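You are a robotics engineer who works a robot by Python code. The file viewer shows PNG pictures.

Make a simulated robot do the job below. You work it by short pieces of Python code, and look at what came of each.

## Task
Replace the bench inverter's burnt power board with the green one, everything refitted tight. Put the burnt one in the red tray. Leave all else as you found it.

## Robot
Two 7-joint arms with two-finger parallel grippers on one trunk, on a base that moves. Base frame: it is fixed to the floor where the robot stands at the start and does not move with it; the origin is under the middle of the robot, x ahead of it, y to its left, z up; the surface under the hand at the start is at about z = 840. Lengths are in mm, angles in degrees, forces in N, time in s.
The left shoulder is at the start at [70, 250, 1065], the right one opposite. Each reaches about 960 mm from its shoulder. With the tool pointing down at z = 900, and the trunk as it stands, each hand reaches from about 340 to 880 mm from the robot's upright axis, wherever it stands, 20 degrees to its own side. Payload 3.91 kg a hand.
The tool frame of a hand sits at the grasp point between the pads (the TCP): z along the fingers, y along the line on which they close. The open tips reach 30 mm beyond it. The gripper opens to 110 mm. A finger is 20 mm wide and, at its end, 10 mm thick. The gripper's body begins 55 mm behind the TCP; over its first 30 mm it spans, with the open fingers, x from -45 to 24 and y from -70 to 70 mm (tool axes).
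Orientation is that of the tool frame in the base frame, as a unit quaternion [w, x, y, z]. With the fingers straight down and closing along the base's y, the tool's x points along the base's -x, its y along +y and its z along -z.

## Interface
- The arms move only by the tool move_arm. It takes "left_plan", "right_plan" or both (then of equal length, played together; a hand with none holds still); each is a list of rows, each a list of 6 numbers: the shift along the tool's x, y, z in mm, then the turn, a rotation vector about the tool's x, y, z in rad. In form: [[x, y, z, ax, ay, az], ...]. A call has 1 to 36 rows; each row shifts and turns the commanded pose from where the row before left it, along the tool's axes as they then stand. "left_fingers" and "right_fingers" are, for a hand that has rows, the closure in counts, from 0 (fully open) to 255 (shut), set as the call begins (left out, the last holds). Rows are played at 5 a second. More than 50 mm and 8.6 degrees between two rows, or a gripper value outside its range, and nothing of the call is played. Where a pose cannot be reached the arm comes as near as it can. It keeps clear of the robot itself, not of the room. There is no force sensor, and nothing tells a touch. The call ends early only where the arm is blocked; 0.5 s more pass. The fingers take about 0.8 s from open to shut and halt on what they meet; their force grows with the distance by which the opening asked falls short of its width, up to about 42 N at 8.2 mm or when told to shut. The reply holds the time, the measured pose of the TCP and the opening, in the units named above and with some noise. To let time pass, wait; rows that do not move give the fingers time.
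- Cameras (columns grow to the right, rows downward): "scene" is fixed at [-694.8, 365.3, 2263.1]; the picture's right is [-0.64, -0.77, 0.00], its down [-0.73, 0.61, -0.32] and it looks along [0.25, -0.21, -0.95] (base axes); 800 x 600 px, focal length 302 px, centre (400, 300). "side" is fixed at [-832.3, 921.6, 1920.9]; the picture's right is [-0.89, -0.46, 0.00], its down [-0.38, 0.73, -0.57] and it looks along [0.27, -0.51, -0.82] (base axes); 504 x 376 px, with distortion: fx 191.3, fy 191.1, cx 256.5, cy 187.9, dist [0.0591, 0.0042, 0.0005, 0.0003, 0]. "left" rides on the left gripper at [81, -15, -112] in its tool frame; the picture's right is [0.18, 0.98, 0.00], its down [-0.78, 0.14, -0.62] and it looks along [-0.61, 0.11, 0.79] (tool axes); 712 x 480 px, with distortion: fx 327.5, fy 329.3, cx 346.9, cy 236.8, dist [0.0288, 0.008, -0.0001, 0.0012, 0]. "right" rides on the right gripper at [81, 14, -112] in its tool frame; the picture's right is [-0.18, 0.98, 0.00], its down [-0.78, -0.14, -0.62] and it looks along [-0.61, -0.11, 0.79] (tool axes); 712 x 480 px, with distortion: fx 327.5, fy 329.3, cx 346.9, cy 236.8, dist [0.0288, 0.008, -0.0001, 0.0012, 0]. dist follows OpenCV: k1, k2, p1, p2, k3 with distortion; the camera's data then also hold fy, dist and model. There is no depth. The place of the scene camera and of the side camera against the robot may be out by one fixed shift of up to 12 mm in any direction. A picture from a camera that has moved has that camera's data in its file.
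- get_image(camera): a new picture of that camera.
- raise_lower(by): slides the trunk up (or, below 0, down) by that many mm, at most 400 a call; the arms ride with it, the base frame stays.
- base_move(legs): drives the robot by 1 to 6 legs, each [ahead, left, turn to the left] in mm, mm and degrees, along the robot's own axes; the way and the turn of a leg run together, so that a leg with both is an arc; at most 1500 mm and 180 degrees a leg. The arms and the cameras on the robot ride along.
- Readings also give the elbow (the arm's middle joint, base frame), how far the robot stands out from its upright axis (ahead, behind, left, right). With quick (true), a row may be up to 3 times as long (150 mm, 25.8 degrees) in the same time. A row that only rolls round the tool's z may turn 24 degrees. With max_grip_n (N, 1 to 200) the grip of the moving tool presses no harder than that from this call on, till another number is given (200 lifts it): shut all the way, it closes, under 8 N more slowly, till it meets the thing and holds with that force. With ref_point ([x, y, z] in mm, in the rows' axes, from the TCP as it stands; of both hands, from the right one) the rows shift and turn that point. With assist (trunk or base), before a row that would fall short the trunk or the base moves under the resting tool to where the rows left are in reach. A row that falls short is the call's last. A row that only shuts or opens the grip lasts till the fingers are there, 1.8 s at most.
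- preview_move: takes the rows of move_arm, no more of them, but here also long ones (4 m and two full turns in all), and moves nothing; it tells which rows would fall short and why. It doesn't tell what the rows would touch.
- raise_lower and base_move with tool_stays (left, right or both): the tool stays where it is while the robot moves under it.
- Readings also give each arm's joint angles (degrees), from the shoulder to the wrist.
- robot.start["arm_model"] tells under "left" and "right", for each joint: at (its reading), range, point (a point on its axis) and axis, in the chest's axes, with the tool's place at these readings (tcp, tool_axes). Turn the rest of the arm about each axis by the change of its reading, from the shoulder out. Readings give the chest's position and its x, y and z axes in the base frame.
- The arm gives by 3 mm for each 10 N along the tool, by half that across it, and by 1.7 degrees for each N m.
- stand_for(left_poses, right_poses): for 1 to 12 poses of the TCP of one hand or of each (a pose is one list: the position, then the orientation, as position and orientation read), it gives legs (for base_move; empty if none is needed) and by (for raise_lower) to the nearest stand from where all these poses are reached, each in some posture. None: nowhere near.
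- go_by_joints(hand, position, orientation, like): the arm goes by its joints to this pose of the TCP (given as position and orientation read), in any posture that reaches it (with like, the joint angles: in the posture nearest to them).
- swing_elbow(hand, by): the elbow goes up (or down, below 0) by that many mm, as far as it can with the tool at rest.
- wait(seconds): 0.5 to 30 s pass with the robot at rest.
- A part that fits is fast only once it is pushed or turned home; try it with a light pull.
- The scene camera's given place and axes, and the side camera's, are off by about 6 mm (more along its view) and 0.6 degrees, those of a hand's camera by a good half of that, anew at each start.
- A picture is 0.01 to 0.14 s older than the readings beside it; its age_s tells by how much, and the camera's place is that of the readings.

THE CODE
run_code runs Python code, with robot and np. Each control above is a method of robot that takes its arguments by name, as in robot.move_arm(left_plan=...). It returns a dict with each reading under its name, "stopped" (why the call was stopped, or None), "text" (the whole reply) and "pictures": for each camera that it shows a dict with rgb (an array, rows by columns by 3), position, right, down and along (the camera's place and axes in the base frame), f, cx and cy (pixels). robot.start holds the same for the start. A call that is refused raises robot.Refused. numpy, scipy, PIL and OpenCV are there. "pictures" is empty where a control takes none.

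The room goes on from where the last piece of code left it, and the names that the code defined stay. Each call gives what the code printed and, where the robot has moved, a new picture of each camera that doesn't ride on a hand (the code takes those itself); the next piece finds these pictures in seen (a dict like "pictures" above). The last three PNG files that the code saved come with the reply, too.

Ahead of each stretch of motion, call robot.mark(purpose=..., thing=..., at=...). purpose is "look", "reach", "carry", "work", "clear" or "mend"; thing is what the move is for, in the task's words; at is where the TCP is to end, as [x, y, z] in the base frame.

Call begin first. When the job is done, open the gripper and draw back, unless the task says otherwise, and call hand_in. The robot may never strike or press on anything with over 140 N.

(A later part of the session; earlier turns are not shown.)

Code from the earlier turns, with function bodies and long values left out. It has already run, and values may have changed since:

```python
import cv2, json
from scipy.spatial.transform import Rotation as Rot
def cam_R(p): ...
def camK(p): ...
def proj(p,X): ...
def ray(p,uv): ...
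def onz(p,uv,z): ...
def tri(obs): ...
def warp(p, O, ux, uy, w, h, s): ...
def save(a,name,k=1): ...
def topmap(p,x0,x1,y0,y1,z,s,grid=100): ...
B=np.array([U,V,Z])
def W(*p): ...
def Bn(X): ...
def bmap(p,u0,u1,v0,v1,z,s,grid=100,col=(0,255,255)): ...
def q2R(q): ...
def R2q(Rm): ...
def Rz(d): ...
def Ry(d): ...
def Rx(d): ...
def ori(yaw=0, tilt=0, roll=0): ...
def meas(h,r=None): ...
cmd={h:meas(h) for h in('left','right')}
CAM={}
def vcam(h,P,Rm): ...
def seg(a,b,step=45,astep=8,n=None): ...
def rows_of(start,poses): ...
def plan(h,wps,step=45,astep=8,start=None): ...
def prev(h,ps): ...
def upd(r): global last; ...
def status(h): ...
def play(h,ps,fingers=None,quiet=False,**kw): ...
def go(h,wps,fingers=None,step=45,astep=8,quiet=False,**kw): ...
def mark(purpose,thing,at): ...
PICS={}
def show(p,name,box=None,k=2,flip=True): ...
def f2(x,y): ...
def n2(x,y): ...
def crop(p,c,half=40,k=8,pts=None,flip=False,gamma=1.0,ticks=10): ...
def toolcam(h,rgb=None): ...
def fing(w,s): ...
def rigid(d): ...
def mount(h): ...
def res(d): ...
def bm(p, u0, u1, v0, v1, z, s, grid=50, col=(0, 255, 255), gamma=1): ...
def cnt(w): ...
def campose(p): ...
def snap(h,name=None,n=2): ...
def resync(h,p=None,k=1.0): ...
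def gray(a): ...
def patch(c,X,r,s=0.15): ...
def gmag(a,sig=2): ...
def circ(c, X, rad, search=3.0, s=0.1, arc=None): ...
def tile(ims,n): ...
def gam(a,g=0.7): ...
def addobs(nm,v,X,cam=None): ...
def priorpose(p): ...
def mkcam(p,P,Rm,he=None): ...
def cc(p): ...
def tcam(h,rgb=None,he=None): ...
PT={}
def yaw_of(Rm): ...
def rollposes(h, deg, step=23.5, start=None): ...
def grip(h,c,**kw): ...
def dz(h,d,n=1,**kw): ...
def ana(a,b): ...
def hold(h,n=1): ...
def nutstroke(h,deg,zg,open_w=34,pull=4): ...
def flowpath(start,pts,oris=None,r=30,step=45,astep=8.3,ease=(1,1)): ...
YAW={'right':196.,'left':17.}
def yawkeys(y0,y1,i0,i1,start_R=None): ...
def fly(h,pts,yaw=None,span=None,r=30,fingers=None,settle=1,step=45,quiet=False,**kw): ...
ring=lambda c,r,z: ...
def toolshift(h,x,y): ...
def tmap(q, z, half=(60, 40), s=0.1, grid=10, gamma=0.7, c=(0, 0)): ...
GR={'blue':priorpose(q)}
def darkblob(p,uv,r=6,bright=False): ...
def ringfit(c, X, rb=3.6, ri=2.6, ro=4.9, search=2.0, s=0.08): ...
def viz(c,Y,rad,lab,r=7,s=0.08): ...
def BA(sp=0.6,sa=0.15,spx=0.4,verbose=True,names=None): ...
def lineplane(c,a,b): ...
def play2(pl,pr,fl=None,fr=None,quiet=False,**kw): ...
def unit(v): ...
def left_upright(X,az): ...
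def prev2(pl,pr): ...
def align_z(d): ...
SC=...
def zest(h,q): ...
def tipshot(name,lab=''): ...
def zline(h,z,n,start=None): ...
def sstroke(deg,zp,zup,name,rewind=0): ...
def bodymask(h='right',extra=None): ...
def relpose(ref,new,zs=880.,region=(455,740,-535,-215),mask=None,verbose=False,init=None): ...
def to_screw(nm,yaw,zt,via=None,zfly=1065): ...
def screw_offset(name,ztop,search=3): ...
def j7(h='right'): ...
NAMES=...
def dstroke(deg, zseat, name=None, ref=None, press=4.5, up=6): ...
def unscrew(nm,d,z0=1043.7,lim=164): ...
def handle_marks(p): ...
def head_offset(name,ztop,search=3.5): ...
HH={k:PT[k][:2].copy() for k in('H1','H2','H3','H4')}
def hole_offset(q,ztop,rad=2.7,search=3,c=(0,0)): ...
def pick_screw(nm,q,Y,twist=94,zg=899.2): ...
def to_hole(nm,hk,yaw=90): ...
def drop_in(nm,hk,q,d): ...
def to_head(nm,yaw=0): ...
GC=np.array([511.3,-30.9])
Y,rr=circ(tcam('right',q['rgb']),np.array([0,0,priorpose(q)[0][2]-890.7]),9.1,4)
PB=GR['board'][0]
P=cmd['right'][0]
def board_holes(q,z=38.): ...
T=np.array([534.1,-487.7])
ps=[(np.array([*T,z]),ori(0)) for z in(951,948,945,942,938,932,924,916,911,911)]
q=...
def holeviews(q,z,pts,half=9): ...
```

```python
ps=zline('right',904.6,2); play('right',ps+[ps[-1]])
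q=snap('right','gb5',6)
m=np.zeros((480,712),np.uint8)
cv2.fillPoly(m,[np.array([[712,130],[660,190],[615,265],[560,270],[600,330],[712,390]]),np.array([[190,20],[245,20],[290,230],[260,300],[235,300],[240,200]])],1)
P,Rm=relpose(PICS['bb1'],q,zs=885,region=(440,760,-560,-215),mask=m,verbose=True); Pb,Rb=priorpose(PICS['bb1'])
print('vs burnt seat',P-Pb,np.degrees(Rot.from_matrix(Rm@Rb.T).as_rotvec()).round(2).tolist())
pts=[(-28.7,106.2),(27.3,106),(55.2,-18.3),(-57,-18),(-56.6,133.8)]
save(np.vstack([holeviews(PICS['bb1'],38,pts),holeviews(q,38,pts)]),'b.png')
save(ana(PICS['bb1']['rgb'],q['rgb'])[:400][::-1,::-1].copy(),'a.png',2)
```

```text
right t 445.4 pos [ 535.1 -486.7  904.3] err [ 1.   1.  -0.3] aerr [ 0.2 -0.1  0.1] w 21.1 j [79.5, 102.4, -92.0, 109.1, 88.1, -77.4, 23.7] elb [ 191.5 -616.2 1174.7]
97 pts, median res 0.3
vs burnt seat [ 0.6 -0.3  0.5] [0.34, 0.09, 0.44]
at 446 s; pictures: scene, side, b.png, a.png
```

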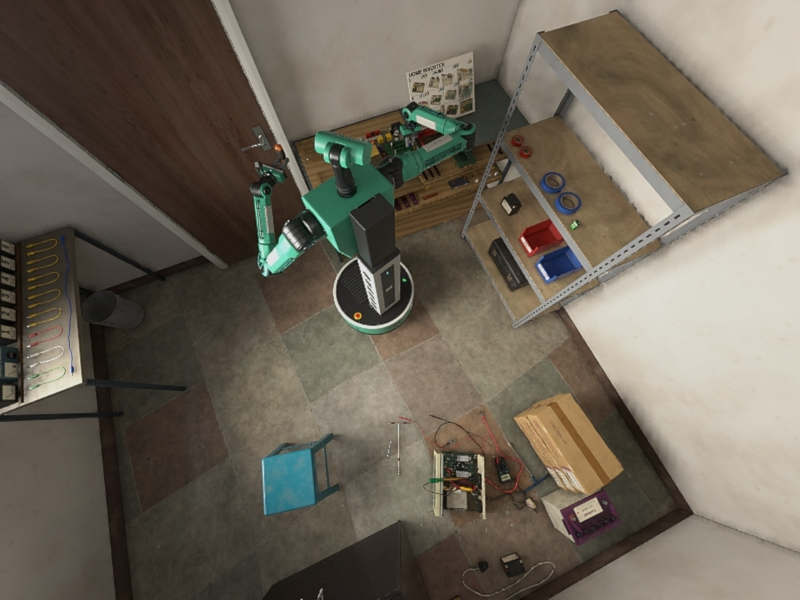

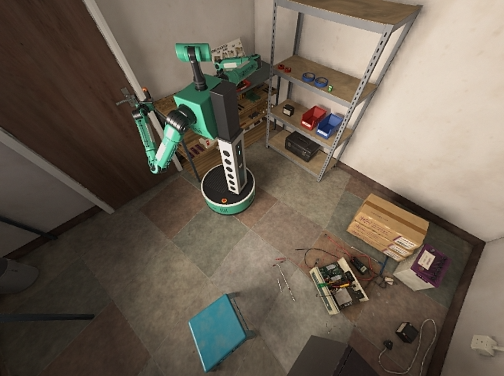

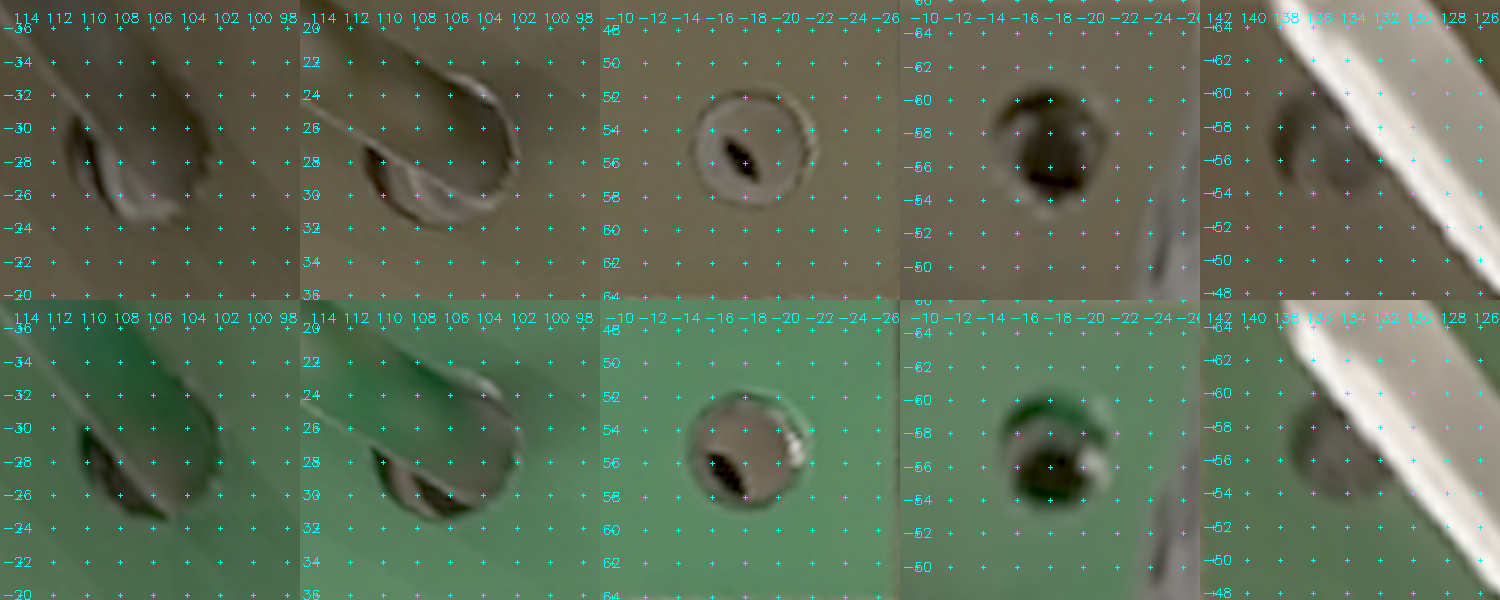

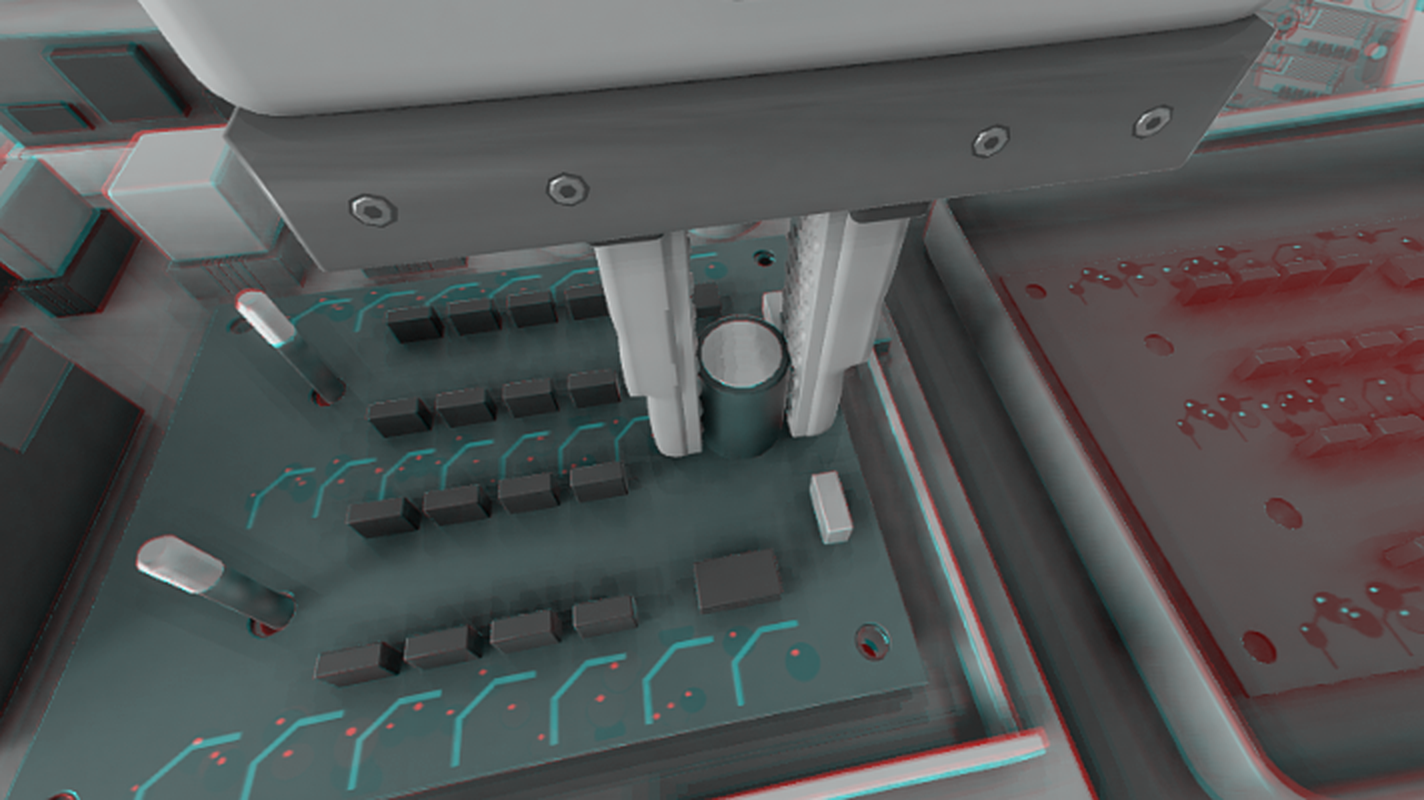

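```python
P,Rm=cmd['right']; Rm=Rz(-0.15)@Rm; P=P+[0,-0.9,0]
play('right',[(P,Rm),(P+[0,0,-1.2],Rm),(P+[0,0,-2.2],Rm),(P+[0,0,-2.2],Rm)])
q=snap('right','gb6',6)
P,Rm=relpose(PICS['gb5'],q,zs=885,region=(440,760,-560,-215),mask=m,verbose=True); Pb,Rb=priorpose(PICS['gb5'])
print('moved',P-Pb,np.degrees(Rot.from_matrix(Rm@Rb.T).as_rotvec()).round(2).tolist())
save(np.vstack([holeviews(PICS['gb5'],38,pts),holeviews(q,38,pts)]),'b.png')
```

```text
right t 446.5 pos [ 535.  -486.8  903.8] err [0.9 1.8 1.4] aerr [ 0.2 -0.1 -0.1] w 21.1 j [79.3, 102.3, -92.1, 109.0, 88.1, -77.2, 24.1] elb [ 192.4 -616.2 1176.9]
96 pts, median res 0.3
moved [-0.3 -0.2 -0.1] [-0.16, -0.04, -0.47]
at 447 s; pictures: scene, side, b.png
```

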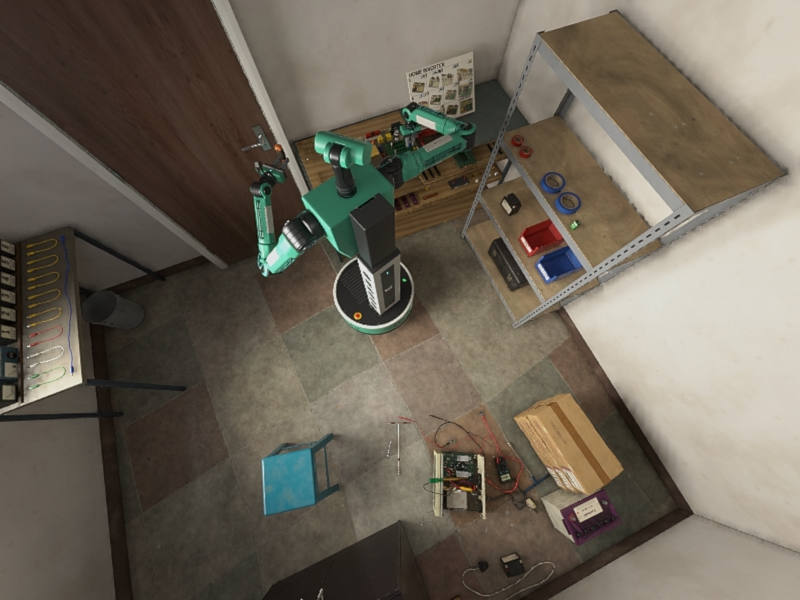

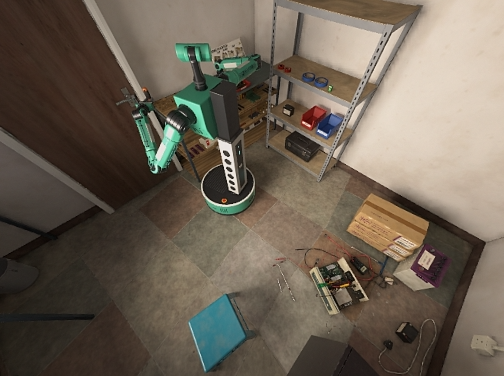

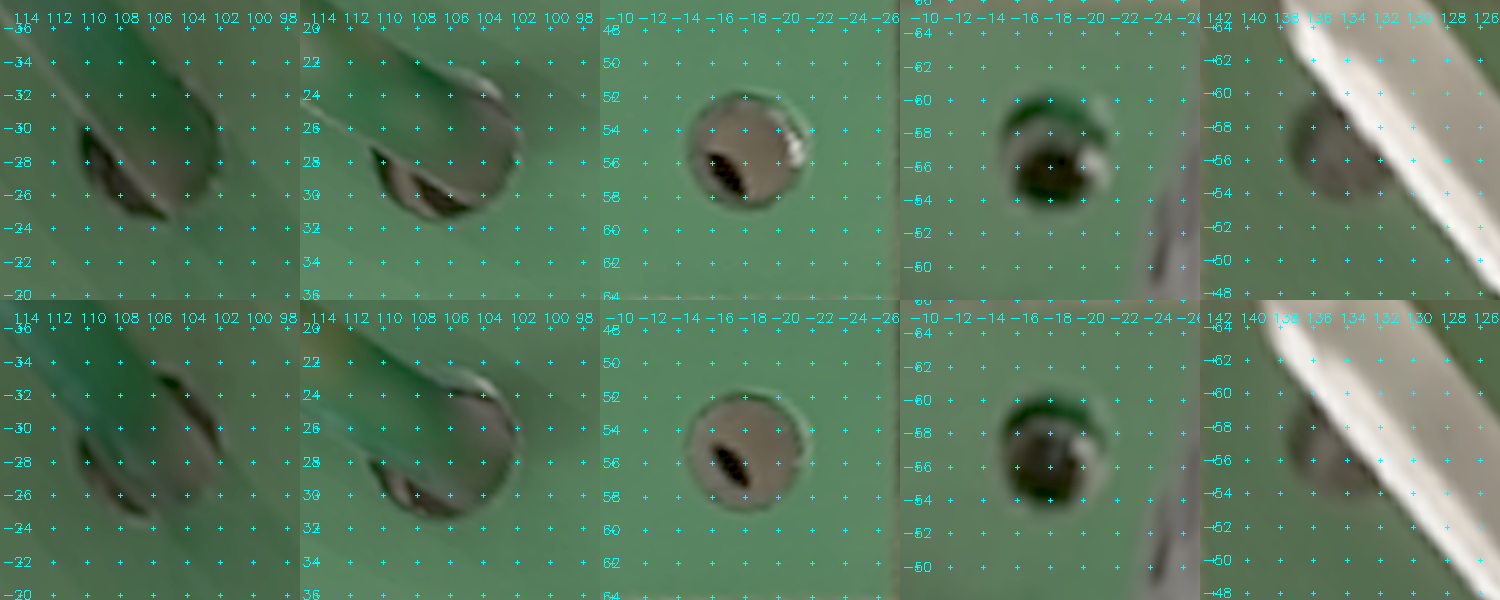

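```python
mark('clear','green power board',cmd['right'][0])
dz('right',1.2,fingers=cnt(33),quiet=True)
def to_holder(hk,nm,yaw=90,first=3):
    h='right'; mark('reach',NAMES[nm],[*HH[hk],891.5]); P=cmd[h][0]
    y0=YAW[h]; pre=[]
    up=flowpath(cmd[h],[[P[0],P[1],950]],None,ease=(1,0))
    ps=flowpath(up[-1],[[P[0],P[1],975],[*HH[hk],975],[*HH[hk],906]],yawkeys(y0,yaw,0.2,2.5),r=25,ease=(0,1))
    play(h,up,quiet=True); play(h,ps+[ps[-1]],fingers=cnt(16)); YAW[h]=yaw
    return head_offset(hk+'p0',865.6)
q,Y,a=to_holder('H4','BR'); save(a,'a.png')
```

```text
right t 453.0 pos [677.1 -13.4 906. ] err [0.8 1.8 0. ] aerr [ 0.   0.  -0.1] w 15.7 j [81.0, 38.9, -86.6, 89.9, 82.7, -87.5, -21.9] elb [ 514.1 -352.6 1117.1]
H4p0 head in tool [ 1.5 -0.3 39.9]
at 453 s; pictures: scene, side, a.png
```

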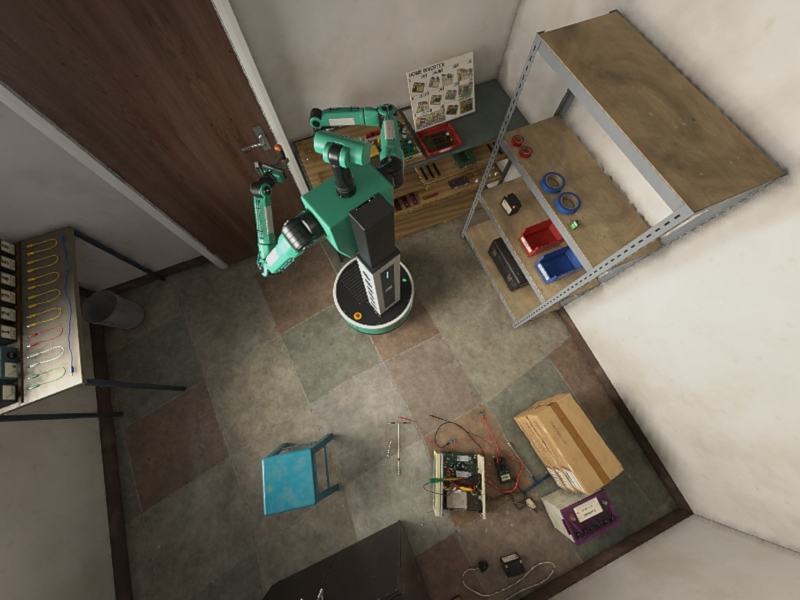

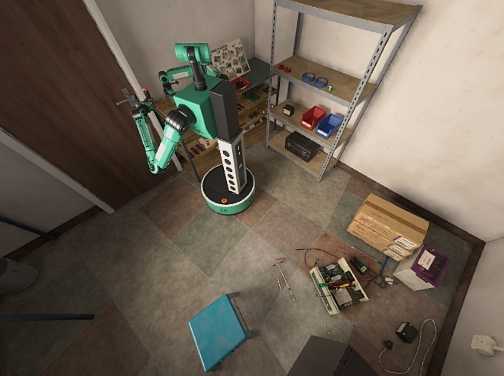

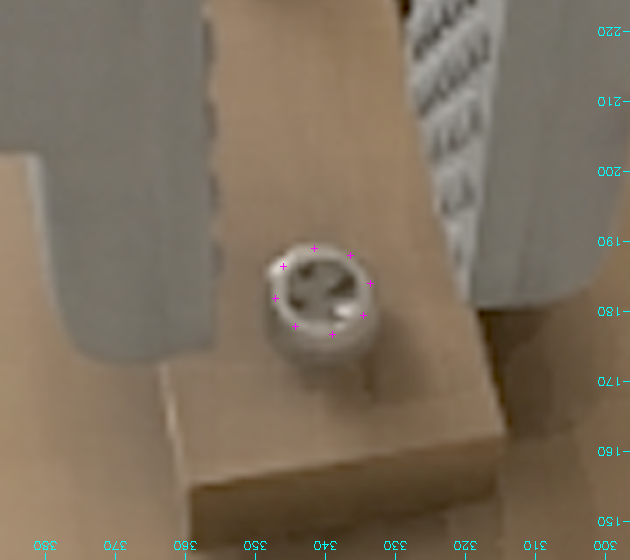

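```python
import inspect
show(PICS['H4p0'],'a.png',k=2)
save(a,'b.png')
save(tile([crop(PICS[k],(342,190),(30,32),7,gamma=0.6)[::-1,::-1].copy() for k in ['pBL0','pBL1','pBL2','h4a','h4b','h4c','H4p0']],4),'c.png')
```

```text
at 453 s; pictures: a.png, b.png, c.png
```

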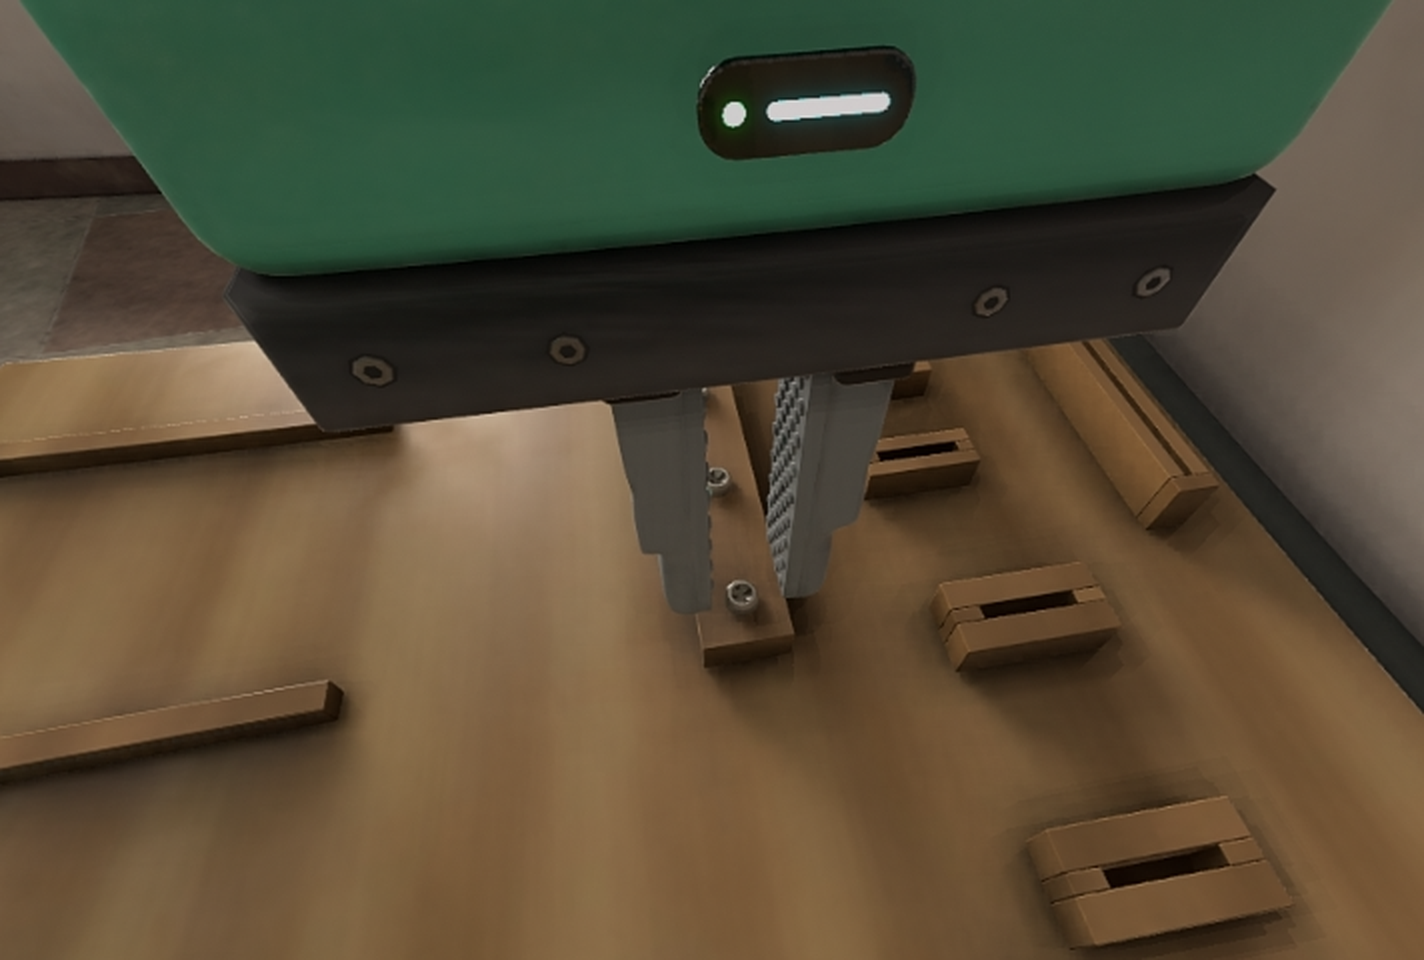

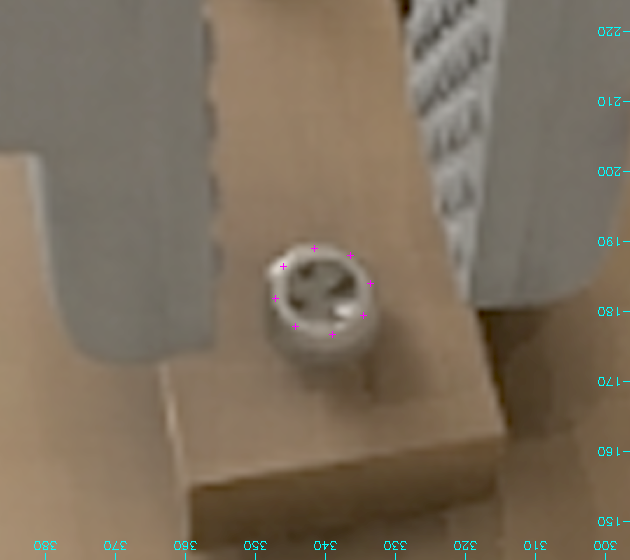

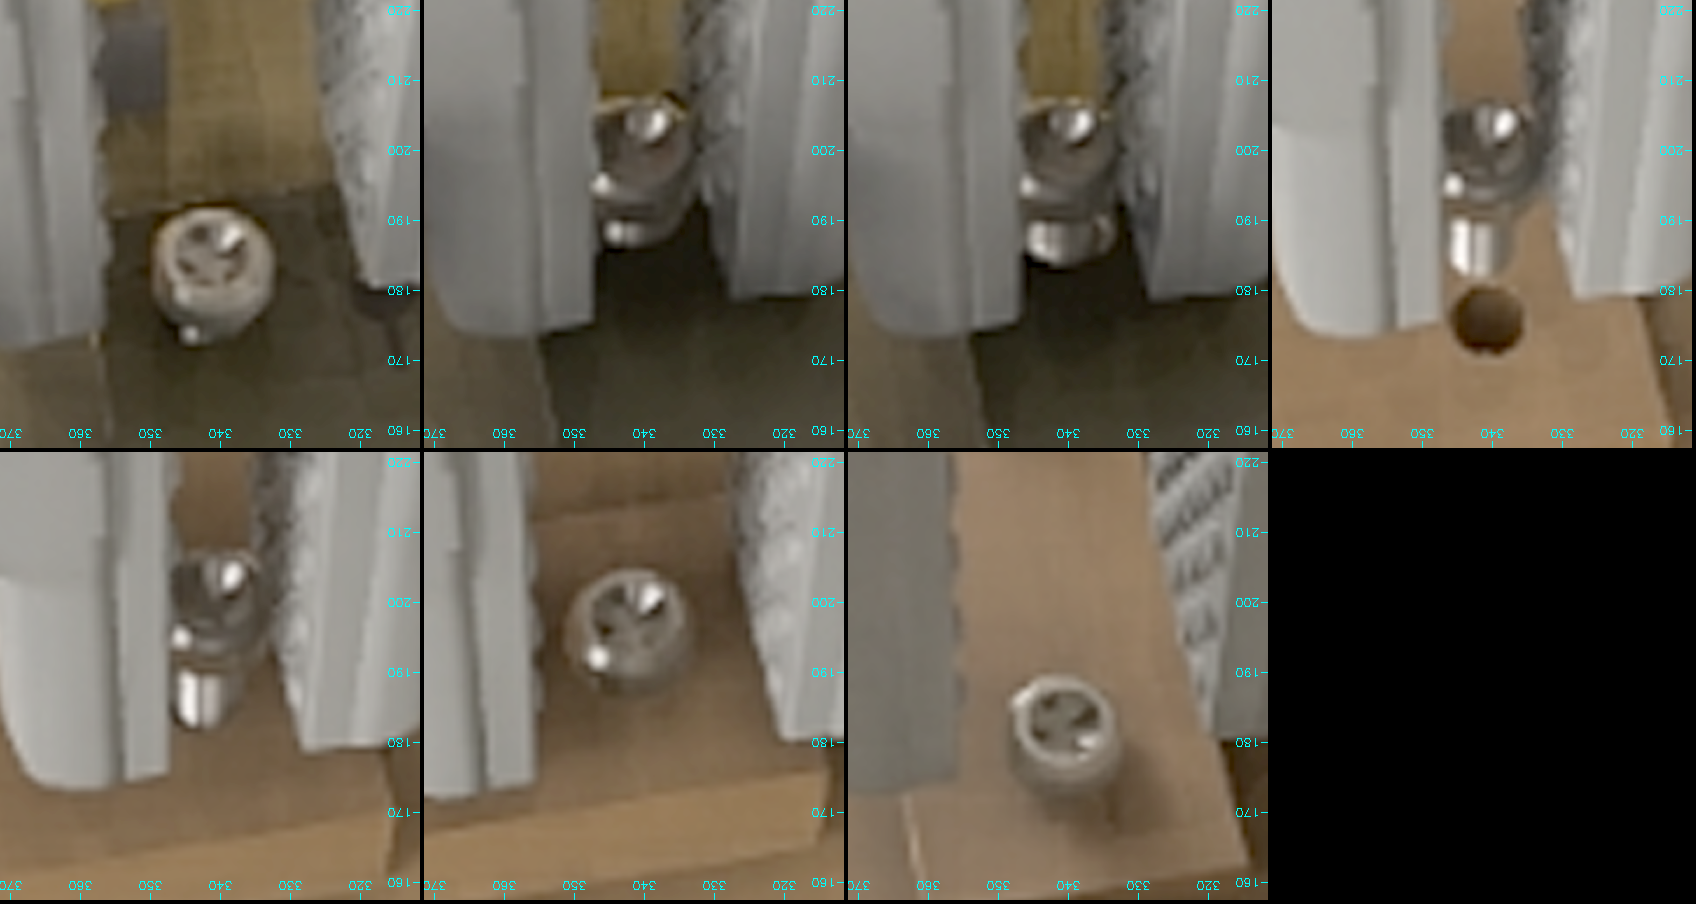

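```python
def take_screw(hk,nm,q,Y,zg=891.4):
    h='right'; resync(h,q,0.8); P=toolshift(h,Y[0],Y[1])
    fly(h,[[P[0],P[1],zg]],yaw=YAW[h],settle=1,step=8,quiet=True)
    grip(h,255,max_grip_n=22)
    q1=snap(h,hk+'p1',3)
    return crop(q1,(342,190),(30,32),7,gamma=0.6)[::-1,::-1].copy()
a=take_screw('H4','BR',q,Y)
save(np.hstack([a,crop(PICS['h4a'],(342,190),(30,32),7,gamma=0.6)[::-1,::-1]]),'a.png')
```

```text
right t 454.9 pos [676.  -16.  893.4] err [-0.9 -0.2  2. ] aerr [-0.   0.  -0.1] w 8.0 j [79.8, 39.0, -86.9, 89.6, 81.9, -86.5, -22.2] elb [ 515.  -351.3 1108.7]
at 456 s; pictures: scene, side, a.png
```

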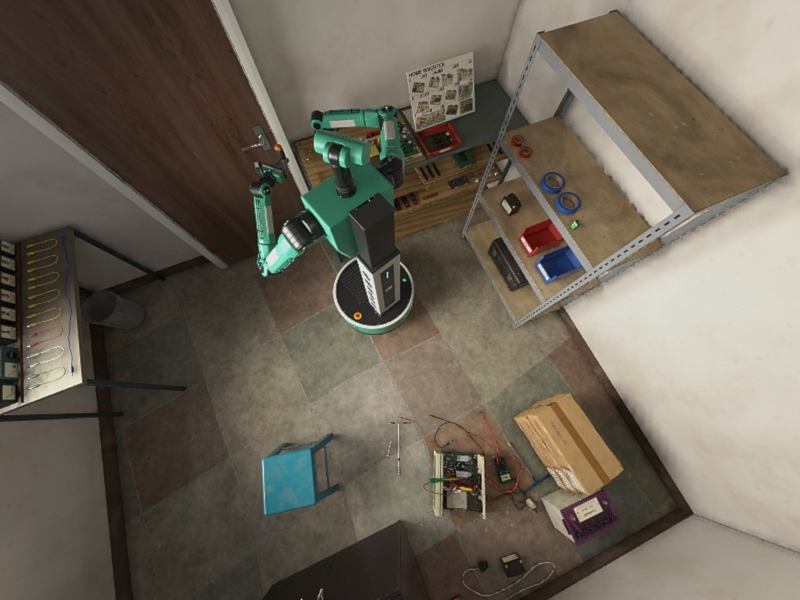

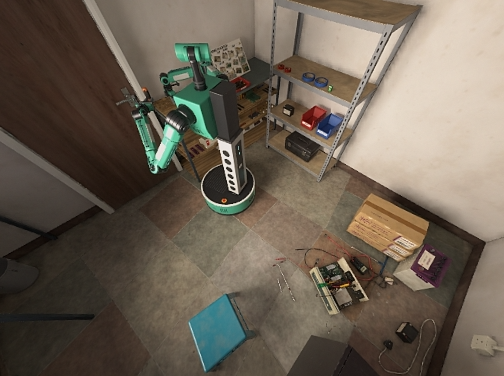

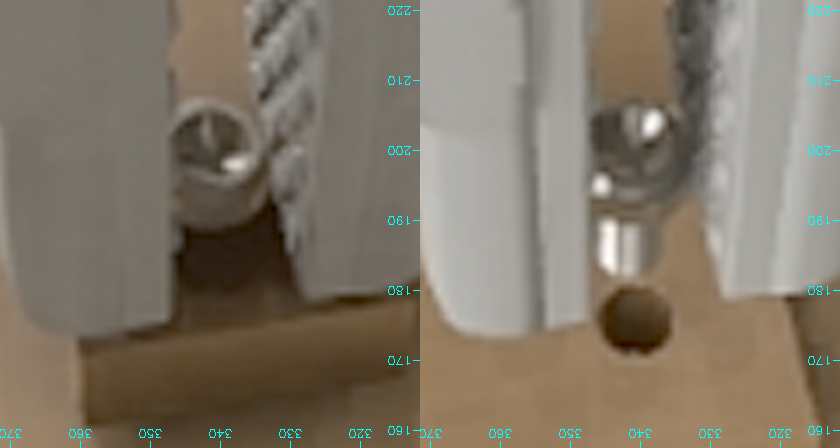

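```python
def carry_screw(nm,yaw,zh=913):
    h='right'; mark('carry',NAMES[nm],[*SC[nm],900]); P=cmd[h][0]; y0=YAW[h]
    up=flowpath(cmd[h],[[P[0],P[1],912]],None,step=10,ease=(1,0))
    ps=flowpath(up[-1],[[P[0],P[1],975],[*SC[nm],975],[*SC[nm],zh]],yawkeys(y0,yaw,0.3,2.4),r=30,ease=(0,1))
    return up+ps+[ps[-1]]
ps=carry_screw('BR',178)
print(len(ps)); r=prev('right',ps[:36])
```

```text
20
every row is in reach
at 457 s; pictures: scene, side
```

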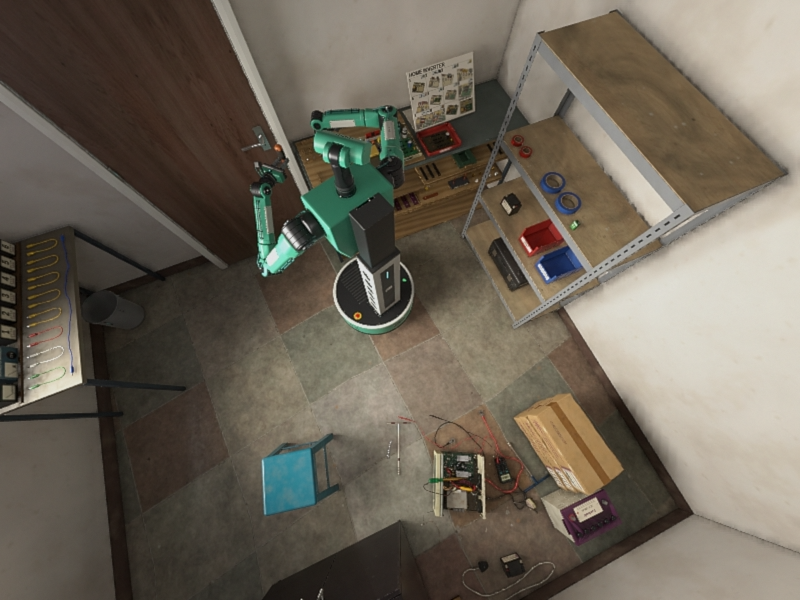

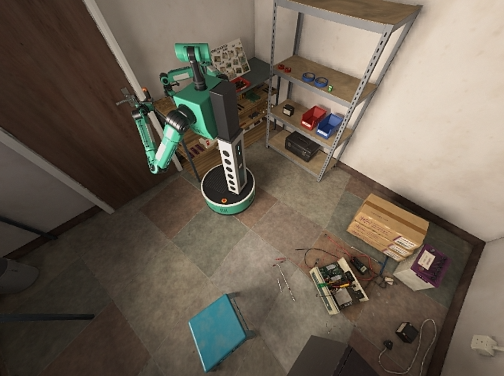

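```python
print({k:np.round(v,0) for k,v in PT.items()} if len(PT)<80 else list(PT.keys()))
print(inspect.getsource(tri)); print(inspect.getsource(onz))
sc=seen['scene']; sd=seen['side']
save(crop(sc,(440,105),(60,60),7),'a.png'); save(crop(sd,(228,65),(40,40),10),'b.png')
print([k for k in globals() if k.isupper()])
```

```text
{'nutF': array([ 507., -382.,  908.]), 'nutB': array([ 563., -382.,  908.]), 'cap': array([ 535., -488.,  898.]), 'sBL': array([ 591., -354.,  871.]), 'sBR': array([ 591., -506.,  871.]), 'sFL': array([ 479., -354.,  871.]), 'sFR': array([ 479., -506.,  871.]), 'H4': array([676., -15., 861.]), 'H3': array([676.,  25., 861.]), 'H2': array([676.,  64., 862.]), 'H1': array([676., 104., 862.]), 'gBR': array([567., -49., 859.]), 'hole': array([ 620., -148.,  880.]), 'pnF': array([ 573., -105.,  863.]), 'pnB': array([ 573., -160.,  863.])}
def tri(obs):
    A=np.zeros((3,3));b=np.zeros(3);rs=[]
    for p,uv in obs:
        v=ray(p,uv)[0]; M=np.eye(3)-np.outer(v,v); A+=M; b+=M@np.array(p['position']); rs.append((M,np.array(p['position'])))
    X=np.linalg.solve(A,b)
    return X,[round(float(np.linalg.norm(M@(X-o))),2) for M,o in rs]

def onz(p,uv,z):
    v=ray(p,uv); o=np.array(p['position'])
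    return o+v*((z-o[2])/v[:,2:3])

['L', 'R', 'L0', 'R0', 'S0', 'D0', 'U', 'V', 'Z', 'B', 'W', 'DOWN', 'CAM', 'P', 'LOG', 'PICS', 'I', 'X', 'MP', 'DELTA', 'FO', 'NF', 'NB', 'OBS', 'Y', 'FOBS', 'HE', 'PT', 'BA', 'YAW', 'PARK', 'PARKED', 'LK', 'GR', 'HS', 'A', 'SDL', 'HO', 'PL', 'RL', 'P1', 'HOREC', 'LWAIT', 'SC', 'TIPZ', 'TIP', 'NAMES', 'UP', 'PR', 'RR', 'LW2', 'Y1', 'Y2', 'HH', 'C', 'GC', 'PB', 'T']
at 457 s; pictures: a.png, b.png
```

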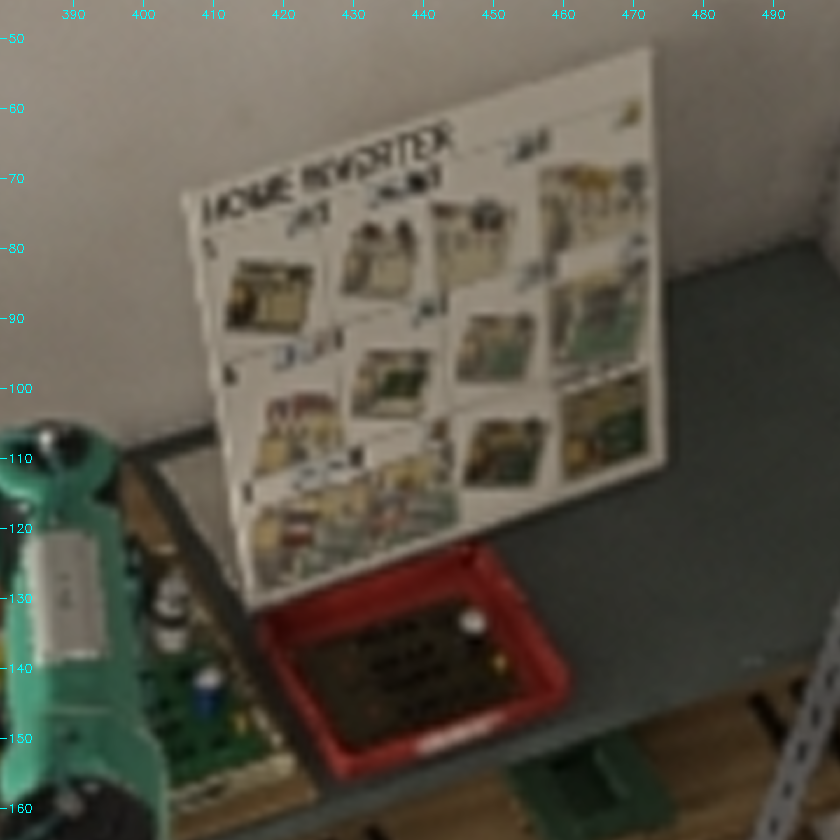

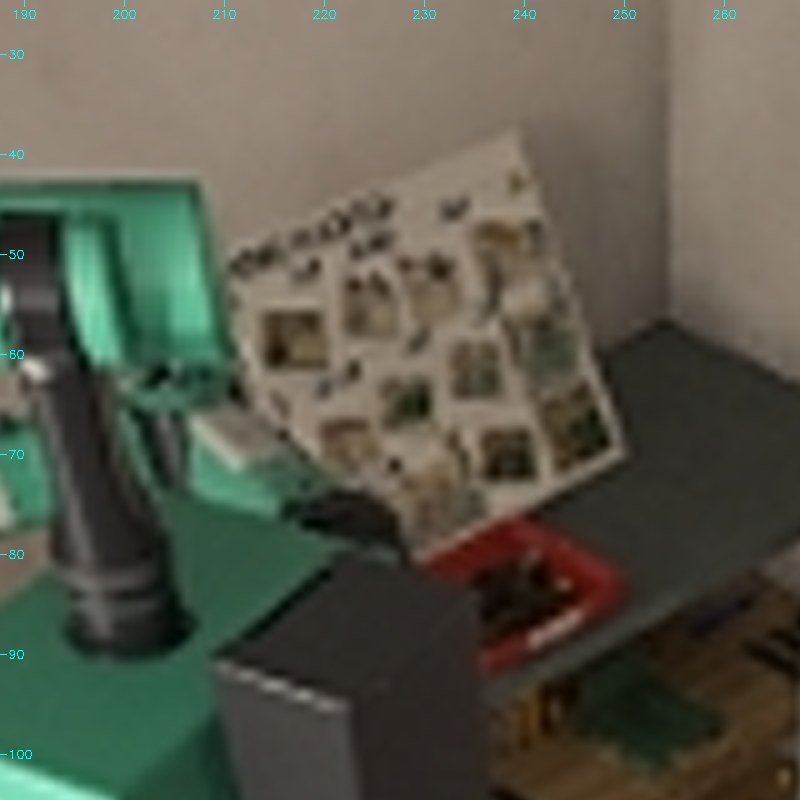

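```python
print(type(CAM), CAM.keys() if hasattr(CAM,'keys') else '')
def bench_cam(p):
    q=dict(p); q['position']=Bn(p['position'])
    for k in('right','down','along'): q[k]=B@np.array(p[k])
    return q
s1=bench_cam(sc); s2=bench_cam(sd)
print('TR',tri([(s1,(472.3,51.3)),(s2,(239.3,37.5))]))
print('BR',tri([(s1,(474.5,110.5)),(s2,(250,70))]))
print('TL',tri([(s1,(405.5,72)),(s2,(209,50.5))]))
print('BL',tri([(s1,(415,131.2)),(s2,(229,80.6))]))
for z in(850,1100,1130,1160): print(z,onz(s1,(405.5,72),z),onz(s1,(415,131.2),z))
```

```text
<class 'dict'> dict_keys(['left', 'right'])
TR (array([ 709. , -905.1, 1171. ]), [7.25, 7.25])
BR (array([ 580.5, -917.2,  919.7]), [6.99, 6.99])
TL (array([ 703.3, -518.7, 1166.5]), [11.45, 11.45])
BL (array([ 436.4, -478.8, 1025.6]), [31.52, 31.52])
850 [[1147.2 -705.2  850. ]] [[ 648. -554.  850.]]
1100 [[ 807.8 -554.6 1100. ]] [[ 397.  -430.1 1100. ]]
1130 [[ 767.1 -536.5 1130. ]] [[ 366.8 -415.3 1130. ]]
1160 [[ 726.3 -518.4 1160. ]] [[ 336.7 -400.4 1160. ]]
at 457 s; pictures: none, as the robot has not moved
```

```python
ks=['sheet','inv1','R0','bb3','bb4','bb5','pBR0','pBR5','empty','BR_hov','r0','s0']
ims=[]
for k in ks:
    p=PICS[k]; a=gam(p['rgb'])[::-1,::-1].copy(); a=cv2.resize(a,(534,360)); 
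    P=p.get('meas',[np.zeros(3)])[0]
    cv2.putText(a,k+str(np.round(P)),(5,20),0,0.6,(255,255,0),1); ims.append(a)
save(tile(ims,3),'a.png')
```

```text
at 457 s; pictures: a.png
```

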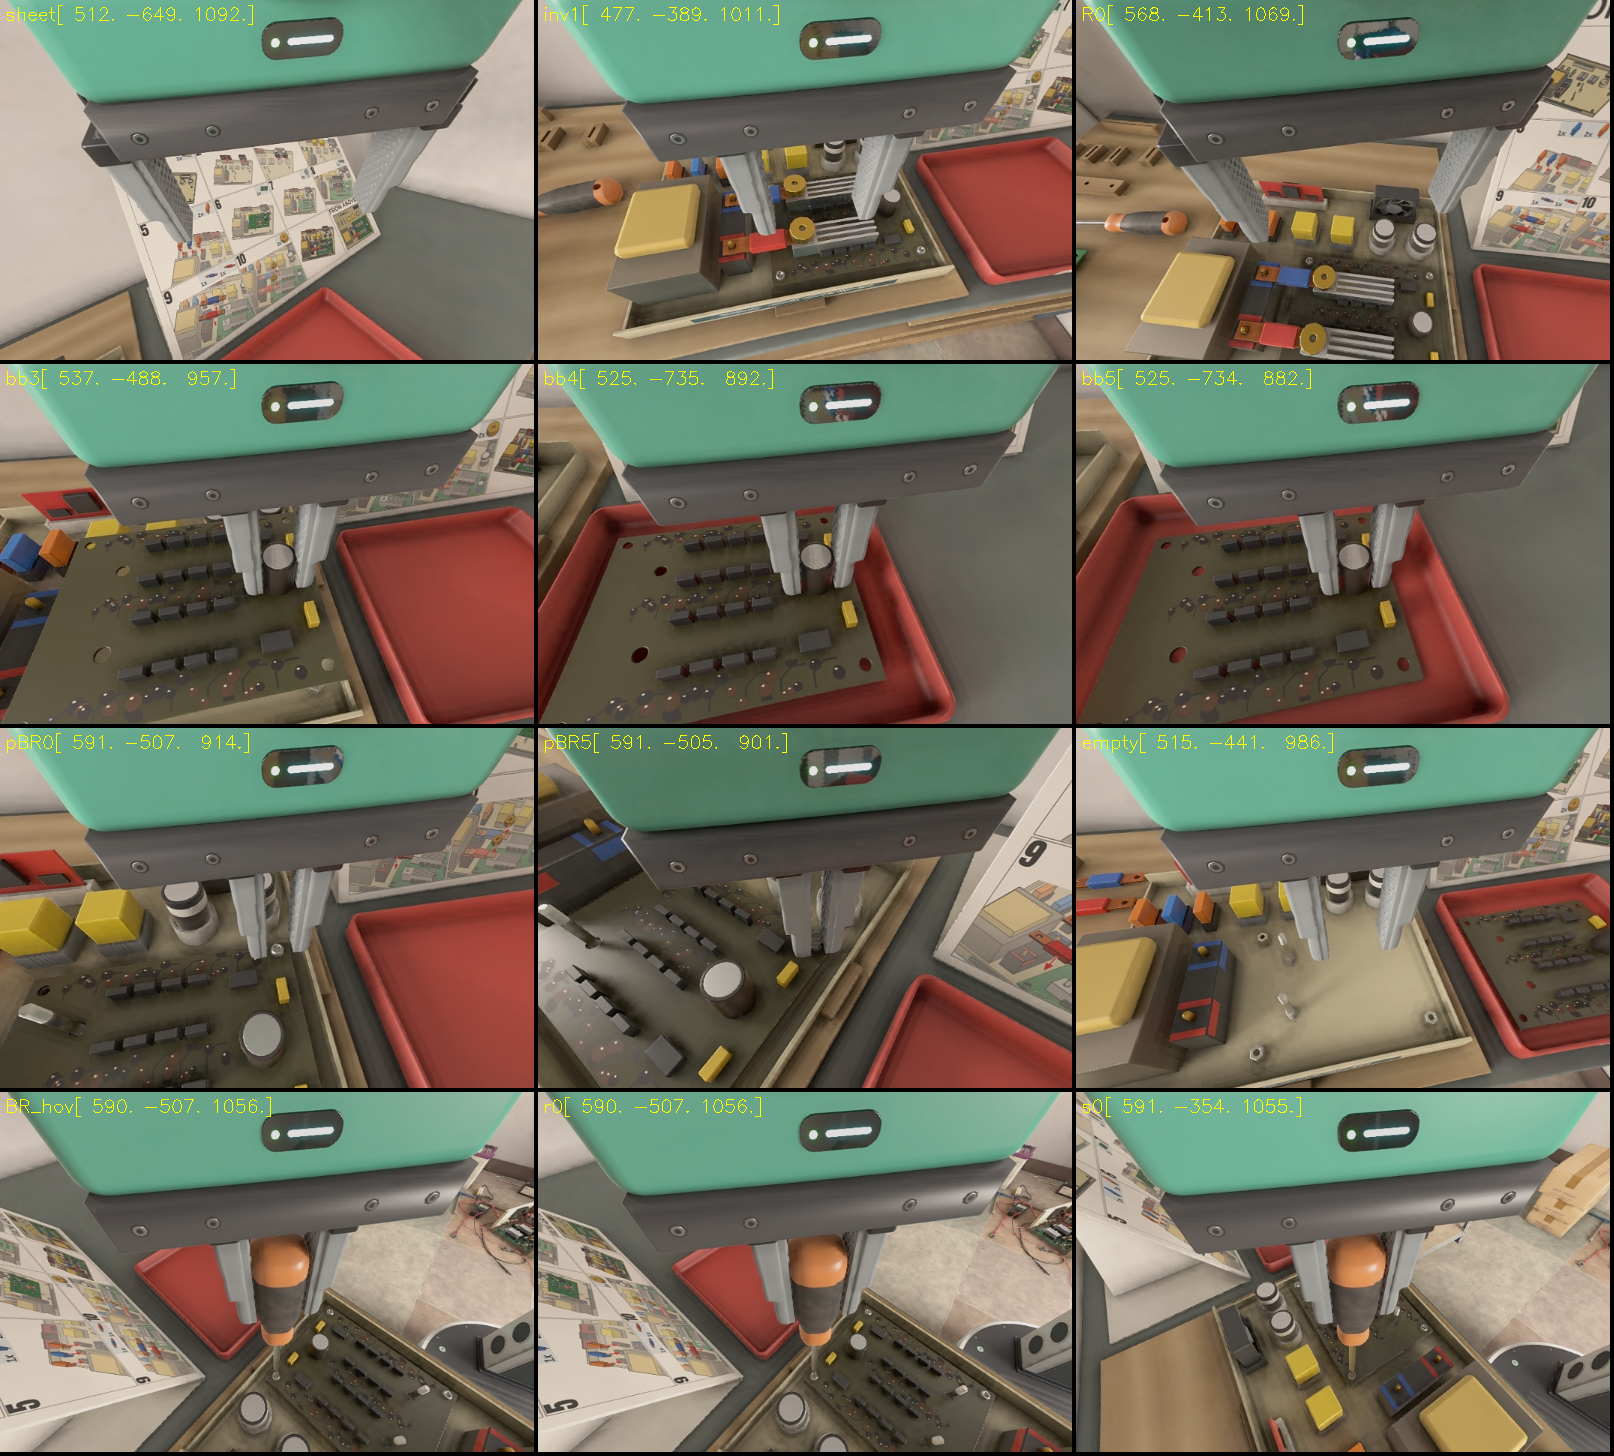

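```python
def unflip(x,y): return (711-(x/0.75),479-(y/0.75))
E={'BR_hov':[(205,286),(55,360)],'pBR5':[(399,225),(502,0)],'R0':[(397,247),(444,130)]}
cs={k:cc(PICS[k]) for k in E}
X0,e=tri([(cs[k],unflip(*E[k][0])) for k in E]); print(X0,e)
ns=[]
for k in E:
    a_=ray(cs[k],unflip(*E[k][0]))[0]; b_=ray(cs[k],unflip(*E[k][1]))[0]; ns.append(unit(np.cross(a_,b_)))
d_=np.linalg.svd(np.array(ns))[2][-1]; d_*=np.sign(d_[2]); print(d_, np.linalg.svd(np.array(ns))[1])
for z in (950,1000,1050,1100,1150):
    X=X0+d_*(z-X0[2])/d_[2]; print(z,X,np.linalg.norm(X[:2]-SC['BR']))
```

```text
[ 647.2 -576.   846.1] [2.31, 1.59, 0.75]
[0.3 0.2 1. ] [1.7 0.4 0.1]
950 [ 675.  -558.1  950. ] 98.73743057807374
1000 [ 688.3 -549.5 1000. ] 106.51338890472044
1050 [ 701.7 -540.9 1050. ] 115.95923491678
1100 [ 715.1 -532.3 1100. ] 126.70203880249956
1150 [ 728.4 -523.6 1150. ] 138.4402016707707
at 457 s; pictures: none, as the robot has not moved
```

```python
def hole_view(nm,tag):
    h='right'; q=snap(h,tag,3); z=priorpose(q)[0][2]-866.0
    Y,rr=circ(tcam(h,q['rgb']),np.array([0,0,z]),3.5,3,0.05,arc=np.arange(-110,111,4)); print('hole in tool',np.round(Y,2),round(rr,2))
    tc=tcam(h); uv=proj(tc,Y+np.array([[rr*np.cos(t),rr*np.sin(t),0] for t in np.arange(0,6.28,0.785)]))
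    ref=proj(tc,[[2.45*np.cos(t),2.45*np.sin(t),39.5] for t in np.radians([-90,-45,0,45,90])]+[[4.2*np.cos(t),4.2*np.sin(t),25.5] for t in np.radians([-90,0,180])])
    return q,Y,np.hstack([crop(q,(342,186),(20,26),14,list(uv)+list(ref),gamma=0.6)[::-1,::-1],crop(q,(342,186),(20,26),14,gamma=0.6)[::-1,::-1]])
ps=carry_screw('BR',90,916)
play('right',ps); YAW['right']=90
q,Y,a=hole_view('BR','iBR0'); save(a,'a.png'); show(q,'b.png',k=2)
```

```text
right t 462.3 pos [ 592.3 -506.9  917.3] err [ 1.2 -0.9  1.3] aerr [ 0.1  0.1 -0.1] w 8.0 j [73.3, 96.0, -83.1, 98.2, 90.3, -80.0, -70.6] elb [ 239.2 -607.5 1170.8]
hole in tool [-0.6  0.3 50.8] 2.54
at 462 s; pictures: scene, side, a.png, b.png
```

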